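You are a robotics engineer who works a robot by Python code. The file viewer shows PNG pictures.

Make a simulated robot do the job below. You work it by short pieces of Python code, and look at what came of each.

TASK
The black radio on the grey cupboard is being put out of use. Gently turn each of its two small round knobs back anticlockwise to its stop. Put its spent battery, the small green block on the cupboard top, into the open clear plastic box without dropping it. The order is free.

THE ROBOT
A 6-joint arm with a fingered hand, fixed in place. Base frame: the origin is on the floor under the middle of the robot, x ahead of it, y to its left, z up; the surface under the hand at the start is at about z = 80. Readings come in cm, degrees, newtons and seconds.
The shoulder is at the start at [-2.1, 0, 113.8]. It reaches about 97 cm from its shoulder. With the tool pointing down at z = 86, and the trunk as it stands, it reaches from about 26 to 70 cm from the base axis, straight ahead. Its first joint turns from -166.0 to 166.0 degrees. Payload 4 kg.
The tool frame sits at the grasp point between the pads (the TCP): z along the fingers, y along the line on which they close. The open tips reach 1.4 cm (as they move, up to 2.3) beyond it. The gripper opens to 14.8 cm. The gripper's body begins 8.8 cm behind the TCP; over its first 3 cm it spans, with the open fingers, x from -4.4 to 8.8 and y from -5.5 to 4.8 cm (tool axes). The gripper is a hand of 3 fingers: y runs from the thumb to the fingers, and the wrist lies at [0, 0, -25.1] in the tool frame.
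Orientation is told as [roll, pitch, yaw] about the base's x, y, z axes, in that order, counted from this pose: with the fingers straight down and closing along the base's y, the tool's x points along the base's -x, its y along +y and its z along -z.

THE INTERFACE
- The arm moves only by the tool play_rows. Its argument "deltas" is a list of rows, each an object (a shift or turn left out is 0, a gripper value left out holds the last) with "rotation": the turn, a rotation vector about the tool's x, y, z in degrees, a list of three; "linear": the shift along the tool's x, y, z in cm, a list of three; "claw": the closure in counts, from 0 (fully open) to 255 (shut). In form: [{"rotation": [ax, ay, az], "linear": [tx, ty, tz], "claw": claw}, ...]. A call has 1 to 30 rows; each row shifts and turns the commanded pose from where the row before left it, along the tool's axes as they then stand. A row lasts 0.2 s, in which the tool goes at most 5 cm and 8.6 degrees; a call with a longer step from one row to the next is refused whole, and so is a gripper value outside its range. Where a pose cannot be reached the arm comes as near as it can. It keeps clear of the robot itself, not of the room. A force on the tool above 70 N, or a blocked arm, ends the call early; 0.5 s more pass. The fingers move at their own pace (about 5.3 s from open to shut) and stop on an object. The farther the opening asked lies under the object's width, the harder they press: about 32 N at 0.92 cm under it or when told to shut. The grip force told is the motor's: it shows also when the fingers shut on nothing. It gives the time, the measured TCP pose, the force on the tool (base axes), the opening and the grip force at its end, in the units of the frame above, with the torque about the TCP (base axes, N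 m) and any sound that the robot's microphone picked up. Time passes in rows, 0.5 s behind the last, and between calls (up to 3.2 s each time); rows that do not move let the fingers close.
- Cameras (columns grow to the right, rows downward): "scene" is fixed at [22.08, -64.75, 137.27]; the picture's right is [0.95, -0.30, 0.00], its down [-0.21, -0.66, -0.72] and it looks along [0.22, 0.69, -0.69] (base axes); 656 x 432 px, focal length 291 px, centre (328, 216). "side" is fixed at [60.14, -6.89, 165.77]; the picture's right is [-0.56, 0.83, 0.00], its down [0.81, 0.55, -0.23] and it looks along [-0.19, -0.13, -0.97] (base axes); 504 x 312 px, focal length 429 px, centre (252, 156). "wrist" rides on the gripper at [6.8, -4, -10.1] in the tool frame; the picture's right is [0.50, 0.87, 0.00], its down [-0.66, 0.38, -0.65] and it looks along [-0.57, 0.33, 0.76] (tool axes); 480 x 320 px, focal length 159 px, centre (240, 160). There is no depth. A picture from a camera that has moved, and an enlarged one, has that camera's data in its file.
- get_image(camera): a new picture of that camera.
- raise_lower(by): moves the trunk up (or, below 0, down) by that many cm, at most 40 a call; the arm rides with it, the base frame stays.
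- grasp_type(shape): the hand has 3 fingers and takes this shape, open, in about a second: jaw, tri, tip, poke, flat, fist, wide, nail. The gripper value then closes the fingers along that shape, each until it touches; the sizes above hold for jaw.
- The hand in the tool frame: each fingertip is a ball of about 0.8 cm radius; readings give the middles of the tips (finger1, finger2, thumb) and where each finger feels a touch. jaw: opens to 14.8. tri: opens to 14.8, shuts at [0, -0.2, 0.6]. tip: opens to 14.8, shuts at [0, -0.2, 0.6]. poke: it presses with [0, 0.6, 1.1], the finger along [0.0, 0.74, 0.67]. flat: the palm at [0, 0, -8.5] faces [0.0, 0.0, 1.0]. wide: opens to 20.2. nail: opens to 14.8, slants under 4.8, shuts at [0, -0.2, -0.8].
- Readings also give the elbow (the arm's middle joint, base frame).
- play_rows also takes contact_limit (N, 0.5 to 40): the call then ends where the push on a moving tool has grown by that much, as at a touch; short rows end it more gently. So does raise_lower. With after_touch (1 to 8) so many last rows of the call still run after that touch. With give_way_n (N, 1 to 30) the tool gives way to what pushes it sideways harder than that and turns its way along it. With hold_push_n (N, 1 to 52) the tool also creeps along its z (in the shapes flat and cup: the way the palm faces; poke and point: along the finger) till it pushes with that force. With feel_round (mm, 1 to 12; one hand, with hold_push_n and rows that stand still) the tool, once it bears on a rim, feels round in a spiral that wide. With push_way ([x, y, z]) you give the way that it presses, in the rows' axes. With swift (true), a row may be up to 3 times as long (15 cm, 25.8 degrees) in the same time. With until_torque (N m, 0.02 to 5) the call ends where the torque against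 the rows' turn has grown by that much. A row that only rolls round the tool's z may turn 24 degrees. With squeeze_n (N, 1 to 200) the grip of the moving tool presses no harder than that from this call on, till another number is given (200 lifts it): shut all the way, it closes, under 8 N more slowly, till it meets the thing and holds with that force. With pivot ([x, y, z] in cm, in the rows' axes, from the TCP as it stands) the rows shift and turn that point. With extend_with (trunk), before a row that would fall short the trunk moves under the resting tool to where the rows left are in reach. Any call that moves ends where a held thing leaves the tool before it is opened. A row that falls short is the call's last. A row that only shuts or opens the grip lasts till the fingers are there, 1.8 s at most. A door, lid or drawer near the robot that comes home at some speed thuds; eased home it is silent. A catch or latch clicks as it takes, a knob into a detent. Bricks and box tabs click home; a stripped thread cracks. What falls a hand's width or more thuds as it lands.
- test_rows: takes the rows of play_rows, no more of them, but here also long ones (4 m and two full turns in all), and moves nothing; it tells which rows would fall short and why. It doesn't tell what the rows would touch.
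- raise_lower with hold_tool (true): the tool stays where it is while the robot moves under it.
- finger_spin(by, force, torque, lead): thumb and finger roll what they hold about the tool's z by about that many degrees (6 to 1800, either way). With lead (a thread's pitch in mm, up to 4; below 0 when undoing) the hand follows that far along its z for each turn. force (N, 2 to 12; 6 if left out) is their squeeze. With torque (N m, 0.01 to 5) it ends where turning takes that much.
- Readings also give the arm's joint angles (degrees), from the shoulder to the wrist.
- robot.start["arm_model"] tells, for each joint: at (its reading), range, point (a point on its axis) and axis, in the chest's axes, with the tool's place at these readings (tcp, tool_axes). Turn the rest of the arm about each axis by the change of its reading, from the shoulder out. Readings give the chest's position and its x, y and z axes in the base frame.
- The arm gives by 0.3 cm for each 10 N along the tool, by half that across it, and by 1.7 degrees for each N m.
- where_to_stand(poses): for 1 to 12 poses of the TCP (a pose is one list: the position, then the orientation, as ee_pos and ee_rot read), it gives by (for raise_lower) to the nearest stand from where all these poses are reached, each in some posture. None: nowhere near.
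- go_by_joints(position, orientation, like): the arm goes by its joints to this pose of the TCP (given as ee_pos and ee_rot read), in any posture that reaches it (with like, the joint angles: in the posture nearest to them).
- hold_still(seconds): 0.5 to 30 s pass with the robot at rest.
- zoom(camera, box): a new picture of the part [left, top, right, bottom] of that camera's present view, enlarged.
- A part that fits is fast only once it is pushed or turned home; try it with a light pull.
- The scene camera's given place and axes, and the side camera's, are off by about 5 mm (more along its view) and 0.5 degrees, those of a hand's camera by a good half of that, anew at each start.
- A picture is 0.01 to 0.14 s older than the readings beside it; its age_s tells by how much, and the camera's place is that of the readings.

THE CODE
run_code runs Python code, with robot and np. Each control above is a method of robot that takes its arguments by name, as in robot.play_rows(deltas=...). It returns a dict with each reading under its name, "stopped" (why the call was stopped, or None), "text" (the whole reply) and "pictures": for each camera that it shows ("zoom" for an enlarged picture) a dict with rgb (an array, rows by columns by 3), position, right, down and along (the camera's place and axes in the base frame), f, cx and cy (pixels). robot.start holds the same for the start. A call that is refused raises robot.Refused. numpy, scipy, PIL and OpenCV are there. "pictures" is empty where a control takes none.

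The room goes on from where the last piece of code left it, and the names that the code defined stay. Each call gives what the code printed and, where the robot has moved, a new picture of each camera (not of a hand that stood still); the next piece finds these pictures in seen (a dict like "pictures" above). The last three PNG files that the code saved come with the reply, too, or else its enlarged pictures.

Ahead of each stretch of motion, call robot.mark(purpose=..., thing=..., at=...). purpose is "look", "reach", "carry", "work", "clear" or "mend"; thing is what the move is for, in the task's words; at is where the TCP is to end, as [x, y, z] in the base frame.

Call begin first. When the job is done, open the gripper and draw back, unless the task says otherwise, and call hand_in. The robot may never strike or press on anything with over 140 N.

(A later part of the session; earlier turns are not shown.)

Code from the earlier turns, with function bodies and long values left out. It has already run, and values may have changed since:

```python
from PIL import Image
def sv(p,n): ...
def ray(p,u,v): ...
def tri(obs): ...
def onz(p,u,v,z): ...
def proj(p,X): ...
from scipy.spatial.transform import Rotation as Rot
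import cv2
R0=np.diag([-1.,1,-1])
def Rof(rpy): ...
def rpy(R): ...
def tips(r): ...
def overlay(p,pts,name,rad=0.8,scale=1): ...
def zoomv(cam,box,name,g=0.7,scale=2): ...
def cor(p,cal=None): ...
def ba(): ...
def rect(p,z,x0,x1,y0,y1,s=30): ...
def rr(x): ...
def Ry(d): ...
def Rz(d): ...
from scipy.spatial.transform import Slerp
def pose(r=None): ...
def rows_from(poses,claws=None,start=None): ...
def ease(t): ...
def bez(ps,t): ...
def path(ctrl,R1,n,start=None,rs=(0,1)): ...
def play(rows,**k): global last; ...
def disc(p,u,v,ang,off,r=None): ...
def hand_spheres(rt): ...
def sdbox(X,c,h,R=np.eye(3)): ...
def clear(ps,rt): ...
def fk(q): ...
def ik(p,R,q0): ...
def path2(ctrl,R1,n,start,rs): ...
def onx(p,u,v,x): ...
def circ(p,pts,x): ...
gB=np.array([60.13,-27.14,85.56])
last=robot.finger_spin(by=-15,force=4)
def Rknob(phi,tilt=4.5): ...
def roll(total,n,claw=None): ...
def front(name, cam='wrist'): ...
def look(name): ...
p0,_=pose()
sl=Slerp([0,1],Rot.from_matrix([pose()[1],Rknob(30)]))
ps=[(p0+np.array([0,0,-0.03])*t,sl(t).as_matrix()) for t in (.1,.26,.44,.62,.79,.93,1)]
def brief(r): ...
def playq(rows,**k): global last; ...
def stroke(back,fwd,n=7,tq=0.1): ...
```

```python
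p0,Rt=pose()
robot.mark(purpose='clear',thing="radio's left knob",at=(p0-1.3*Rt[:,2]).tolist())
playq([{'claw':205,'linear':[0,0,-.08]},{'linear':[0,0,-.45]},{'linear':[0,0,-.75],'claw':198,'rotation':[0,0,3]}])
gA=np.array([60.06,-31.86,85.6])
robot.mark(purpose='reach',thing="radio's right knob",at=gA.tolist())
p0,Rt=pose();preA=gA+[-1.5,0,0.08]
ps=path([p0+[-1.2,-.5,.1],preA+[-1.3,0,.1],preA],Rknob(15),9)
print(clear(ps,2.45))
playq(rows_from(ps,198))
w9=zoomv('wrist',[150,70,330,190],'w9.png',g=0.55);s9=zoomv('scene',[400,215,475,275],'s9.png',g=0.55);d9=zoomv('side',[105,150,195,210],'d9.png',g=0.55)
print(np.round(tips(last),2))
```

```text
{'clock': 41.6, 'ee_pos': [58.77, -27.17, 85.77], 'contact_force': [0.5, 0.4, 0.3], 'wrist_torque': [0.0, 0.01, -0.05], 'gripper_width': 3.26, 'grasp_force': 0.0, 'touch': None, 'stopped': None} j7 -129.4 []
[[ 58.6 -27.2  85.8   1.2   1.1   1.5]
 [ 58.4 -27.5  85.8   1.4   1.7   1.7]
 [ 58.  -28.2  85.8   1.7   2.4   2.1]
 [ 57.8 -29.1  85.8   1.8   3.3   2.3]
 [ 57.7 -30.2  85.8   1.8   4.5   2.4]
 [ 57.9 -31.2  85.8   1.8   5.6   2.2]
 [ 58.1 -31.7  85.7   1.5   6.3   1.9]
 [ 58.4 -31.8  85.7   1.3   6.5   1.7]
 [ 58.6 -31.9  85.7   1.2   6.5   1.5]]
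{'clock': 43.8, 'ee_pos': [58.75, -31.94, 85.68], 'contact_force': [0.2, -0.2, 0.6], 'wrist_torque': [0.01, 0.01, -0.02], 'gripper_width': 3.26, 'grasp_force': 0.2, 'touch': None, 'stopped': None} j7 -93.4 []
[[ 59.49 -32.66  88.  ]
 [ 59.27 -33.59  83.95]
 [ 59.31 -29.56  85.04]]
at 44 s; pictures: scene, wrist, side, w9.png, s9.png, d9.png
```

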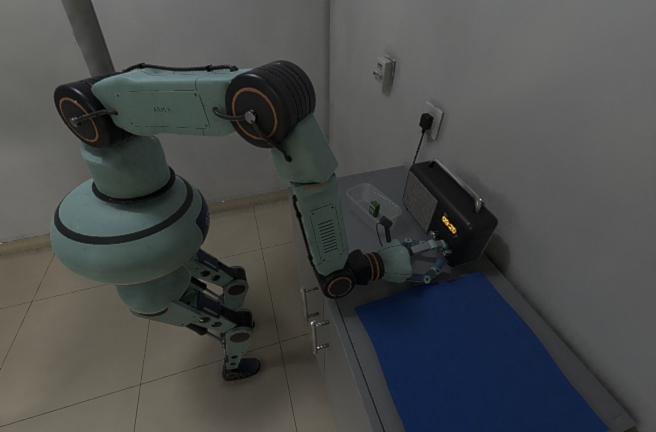

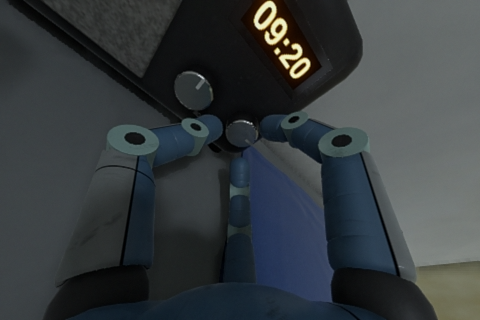

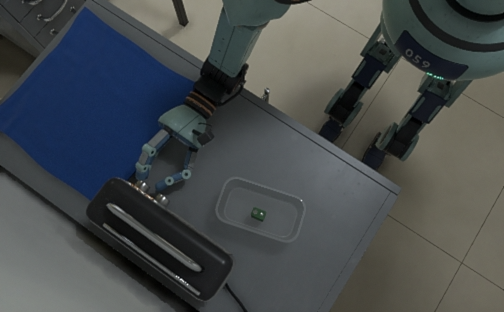

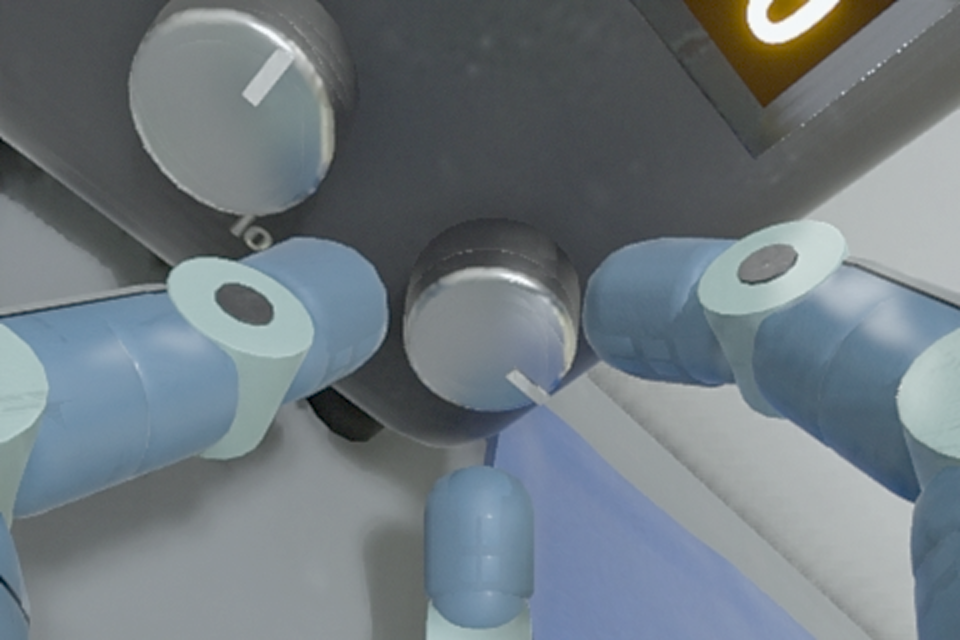

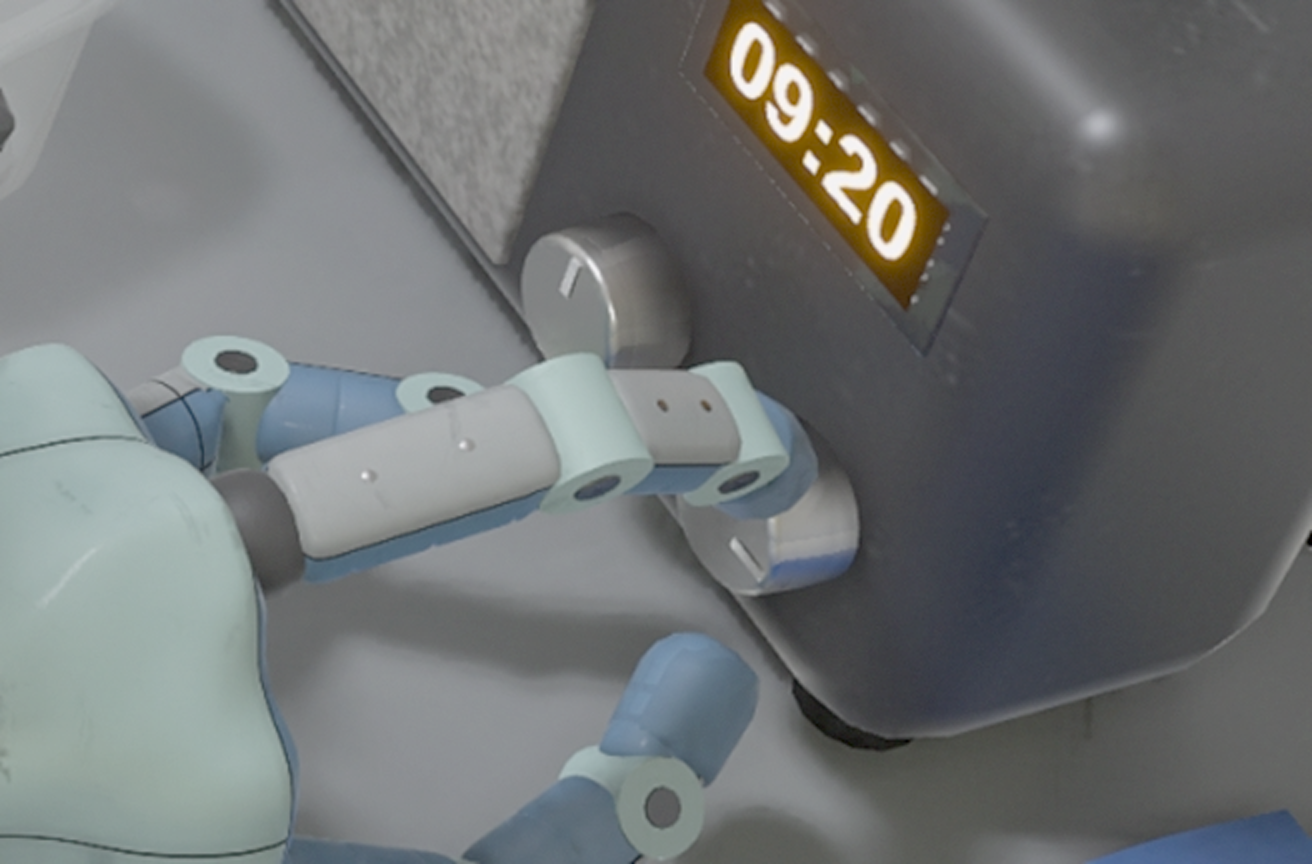

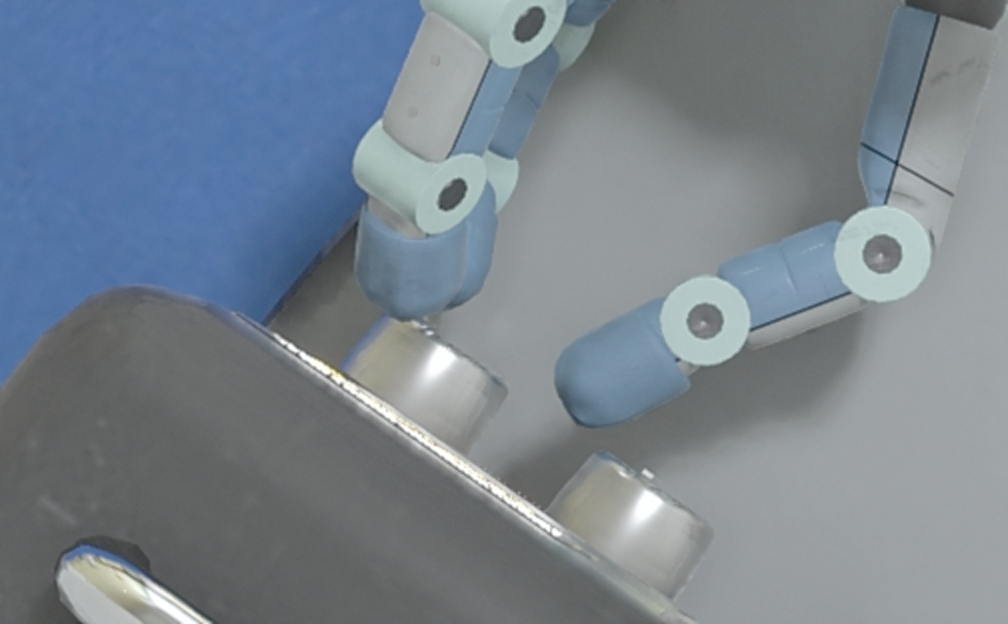

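```python
cA=circ(w9,[(403,332),(428,385),(490,411),(552,386),(578,335),(548,284),(490,266),(432,285)],60.45);print(cA)
gA=np.array([60.08,np.clip((cA[0]-31.88)/2,-31.98,-31.78),85.6]);print(gA)
p0,Rt=pose()
playq(rows_from(path([gA],Rt,4),200),contact_limit=3)
if not last['stopped']:
    robot.mark(purpose='work',thing="radio's right knob",at=gA.tolist())
    playq([{'claw':255}]*2+roll(-47,8),squeeze_n=5,until_torque=0.1)
def phi(): return Rot.from_matrix(Rknob(0).T@pose()[1]).as_rotvec(degrees=True).round(1)
print(phi());look('k4.png')
```

```text
[-31.9   85.86   1.28]
[ 60.08 -31.89  85.6 ]
{'clock': 45.1, 'ee_pos': [60.13, -31.81, 85.48], 'contact_force': [-0.4, 0.0, -0.9], 'wrist_torque': [-0.03, -0.02, 0.0], 'gripper_width': 3.24, 'grasp_force': 0.0, 'touch': None, 'stopped': None} j7 -92.6 []
{'clock': 48.1, 'ee_pos': [60.08, -31.82, 85.47], 'contact_force': [0.9, -0.9, 1.1], 'wrist_torque': [-0.01, -0.02, 0.01], 'gripper_width': 2.26, 'grasp_force': 3.9, 'touch': [[1.23, 0.72, 0.69], [-1.09, 0.83, 0.57], [-0.02, -1.17, 0.58]], 'stopped': None} j7 -139.7 []
[  0.4  -0.4 -31.8]
at 48 s; pictures: scene, wrist, side, k4.png
```

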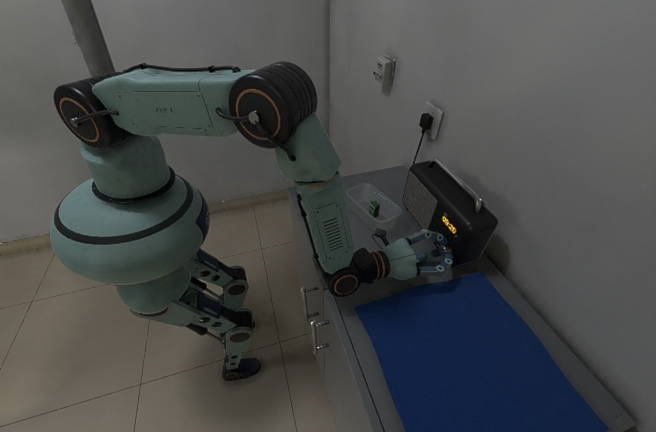

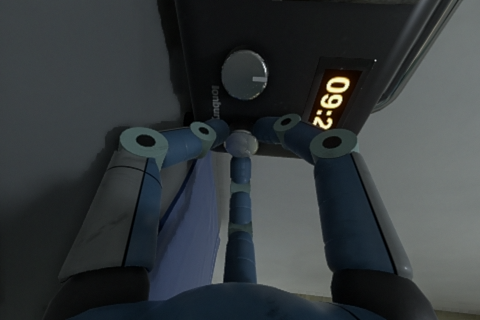

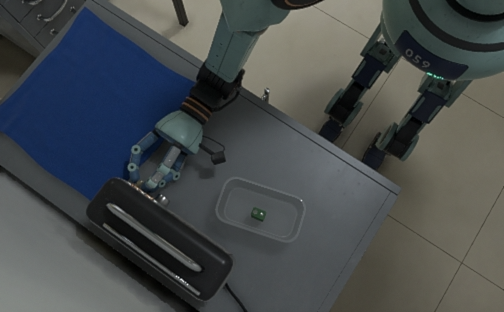

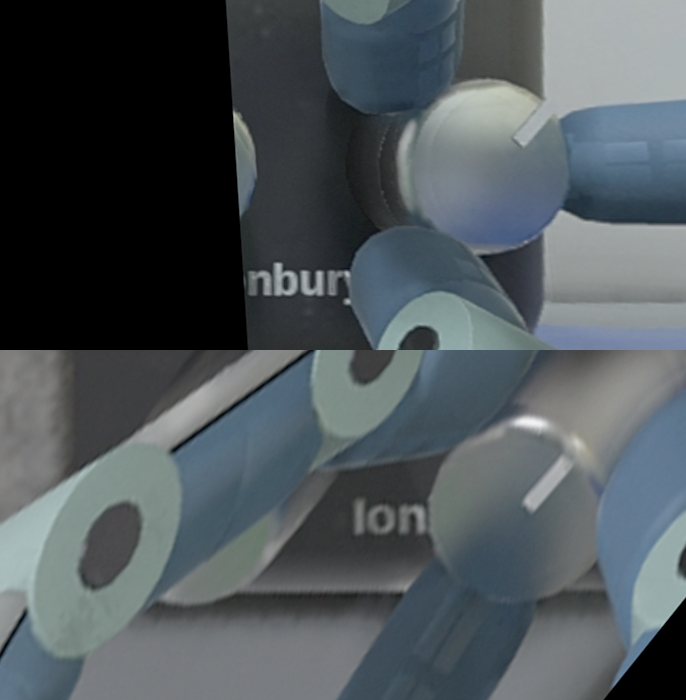

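```python
playq([{'claw':201}]+roll(51,5))
if not last['stopped']:
    playq([{'claw':255}]*2+[{'rotation':[0,0,-d]} for d in (4,7,8,8,7,6,5,4,3,2)]+[{}],squeeze_n=6.5,until_torque=0.12)
print(phi());look('k5.png')
```

```text
{'clock': 50.3, 'ee_pos': [60.08, -31.79, 85.47], 'contact_force': [0.2, -1.0, 0.3], 'wrist_torque': [-0.03, -0.02, -0.01], 'gripper_width': 3.12, 'grasp_force': 0.0, 'touch': None, 'stopped': None} j7 -88.5 []
{'clock': 54.2, 'ee_pos': [60.08, -31.79, 85.45], 'contact_force': [0.1, 0.1, -0.3], 'wrist_torque': [0.11, -0.01, 0.0], 'gripper_width': 2.3, 'grasp_force': 6.7, 'touch': [[1.25, 0.77, 0.55], [-1.16, 0.74, 0.44], [-0.05, -1.14, 0.57]], 'stopped': 'stopped in row 13: the torque grew by the amount asked; the commanded pose is now the measured one'} j7 -142.4 ['heard: click']
[  0.3  -0.1 -34.5]
at 54 s; pictures: scene, wrist, side, k5.png
```

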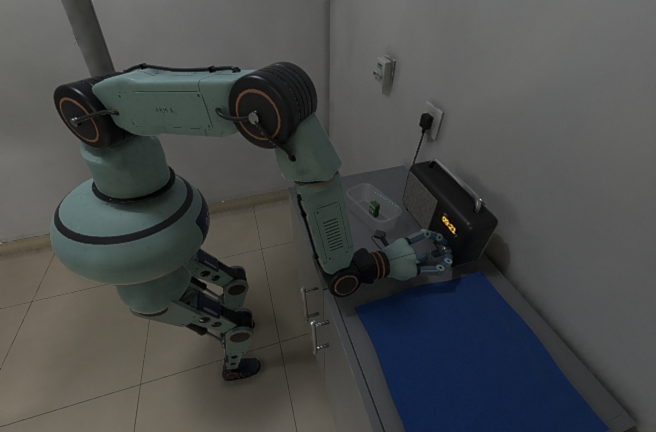

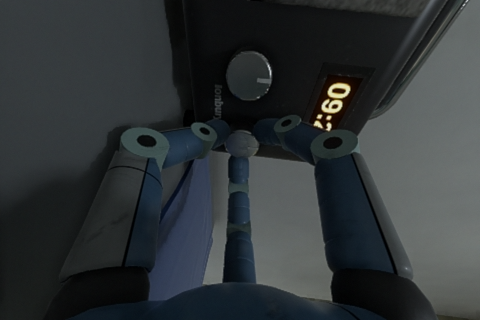

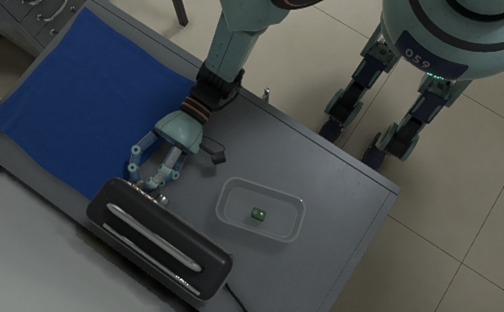

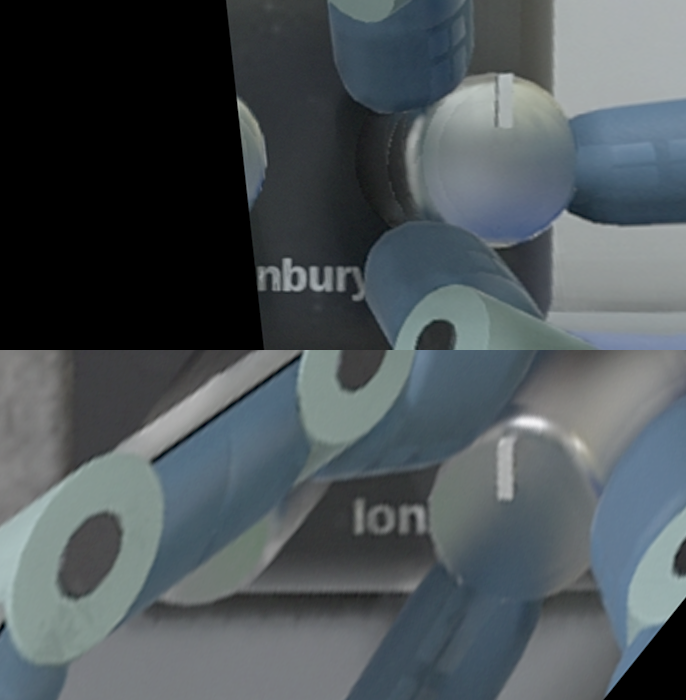

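```python
p0,Rt=pose();end=np.array([51,-32,97.])
robot.mark(purpose='clear',thing="radio's right knob",at=end.tolist())
ps=[(p0,Rt)]+path([p0-3.5*Rt[:,2],p0+[-6.5,0,4],end],Rt,15)
print(np.round([q for q,_ in ps],1)[:8])
playq(rows_from(ps,[201]*7+[100]*9))
Image.fromarray(front('x','scene')).save('k6.png')
sf=zoomv('scene',[335,150,515,280],'sf.png',g=0.55);df=zoomv('side',[70,150,330,312],'df.png',g=0.55)
```

```text
[[ 60.1 -31.8  85.4]
 [ 59.9 -31.8  85.5]
 [ 59.6 -31.8  85.5]
 [ 59.  -31.8  85.7]
 [ 58.3 -31.8  85.9]
 [ 57.5 -31.8  86.4]
 [ 56.6 -31.8  87. ]
 [ 55.7 -31.8  88. ]]
{'clock': 58.5, 'ee_pos': [50.97, -31.91, 96.98], 'contact_force': [0.1, 0.6, 0.0], 'wrist_torque': [-0.01, 0.01, 0.02], 'gripper_width': 8.9, 'grasp_force': 0.1, 'touch': None, 'stopped': None} j7 -143.6 []
at 59 s; pictures: scene, wrist, side, k6.png, sf.png, df.png
```

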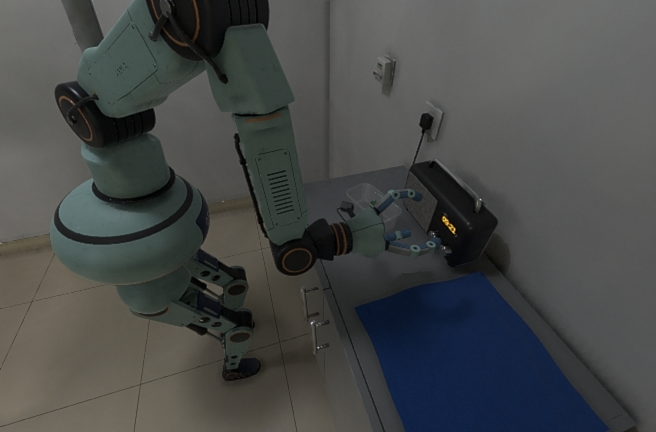

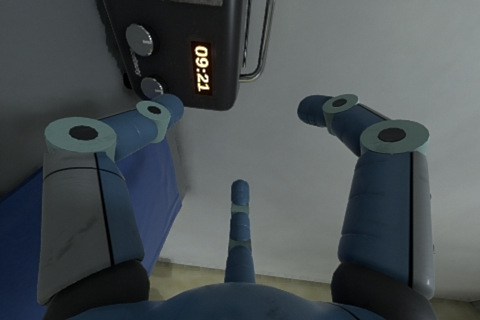

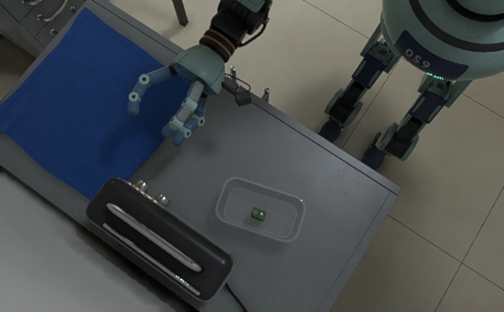

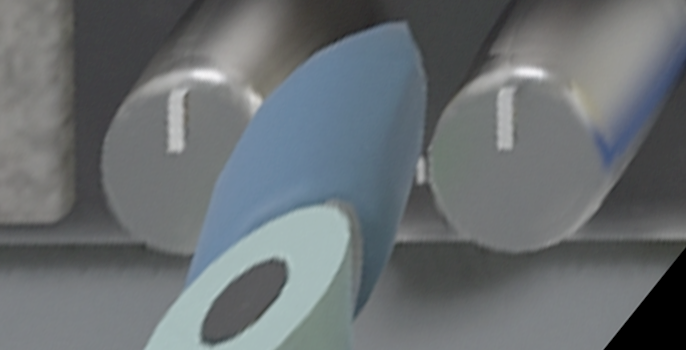

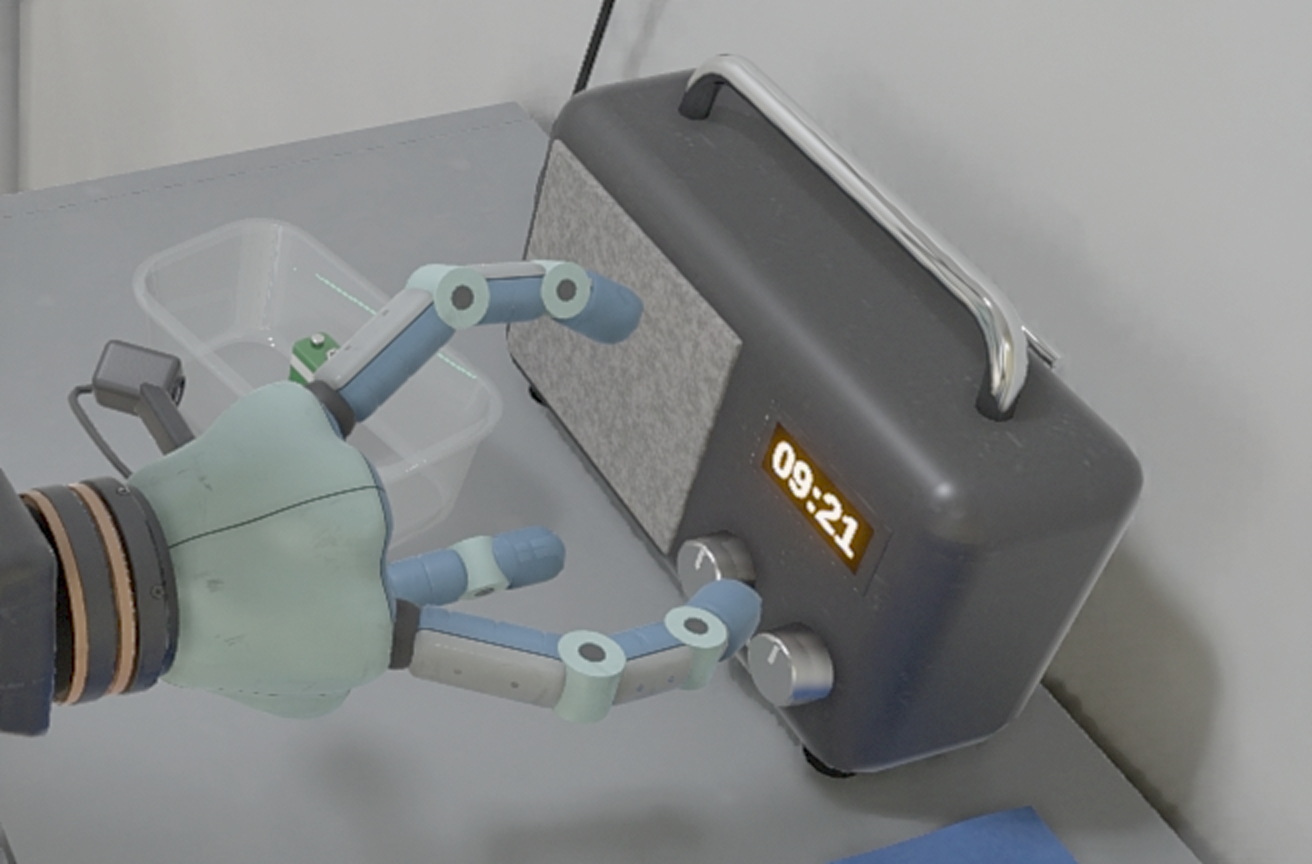

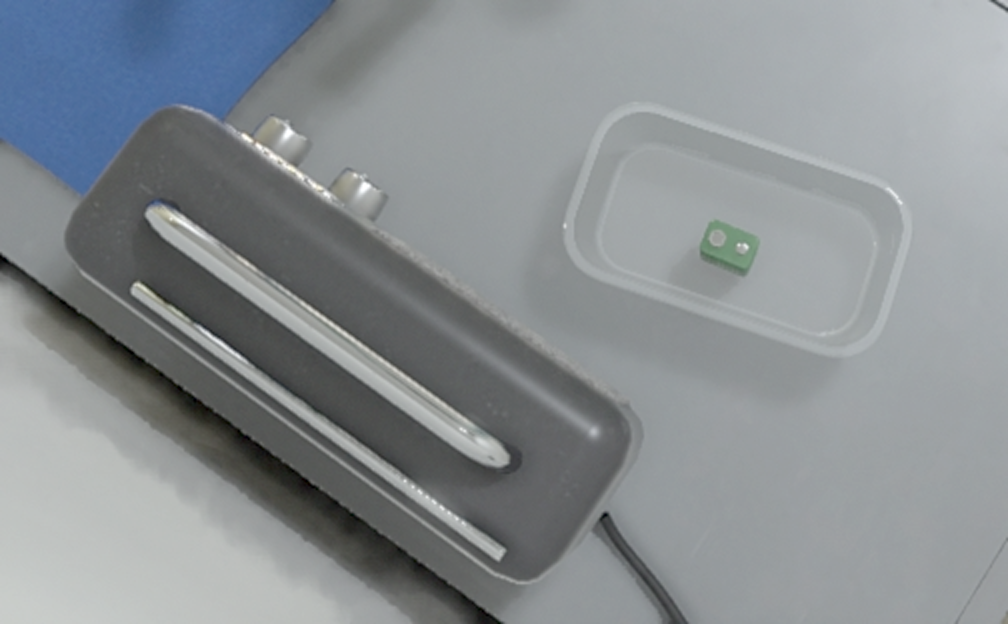

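Request:
hand_in()

```text
Handed in.
```

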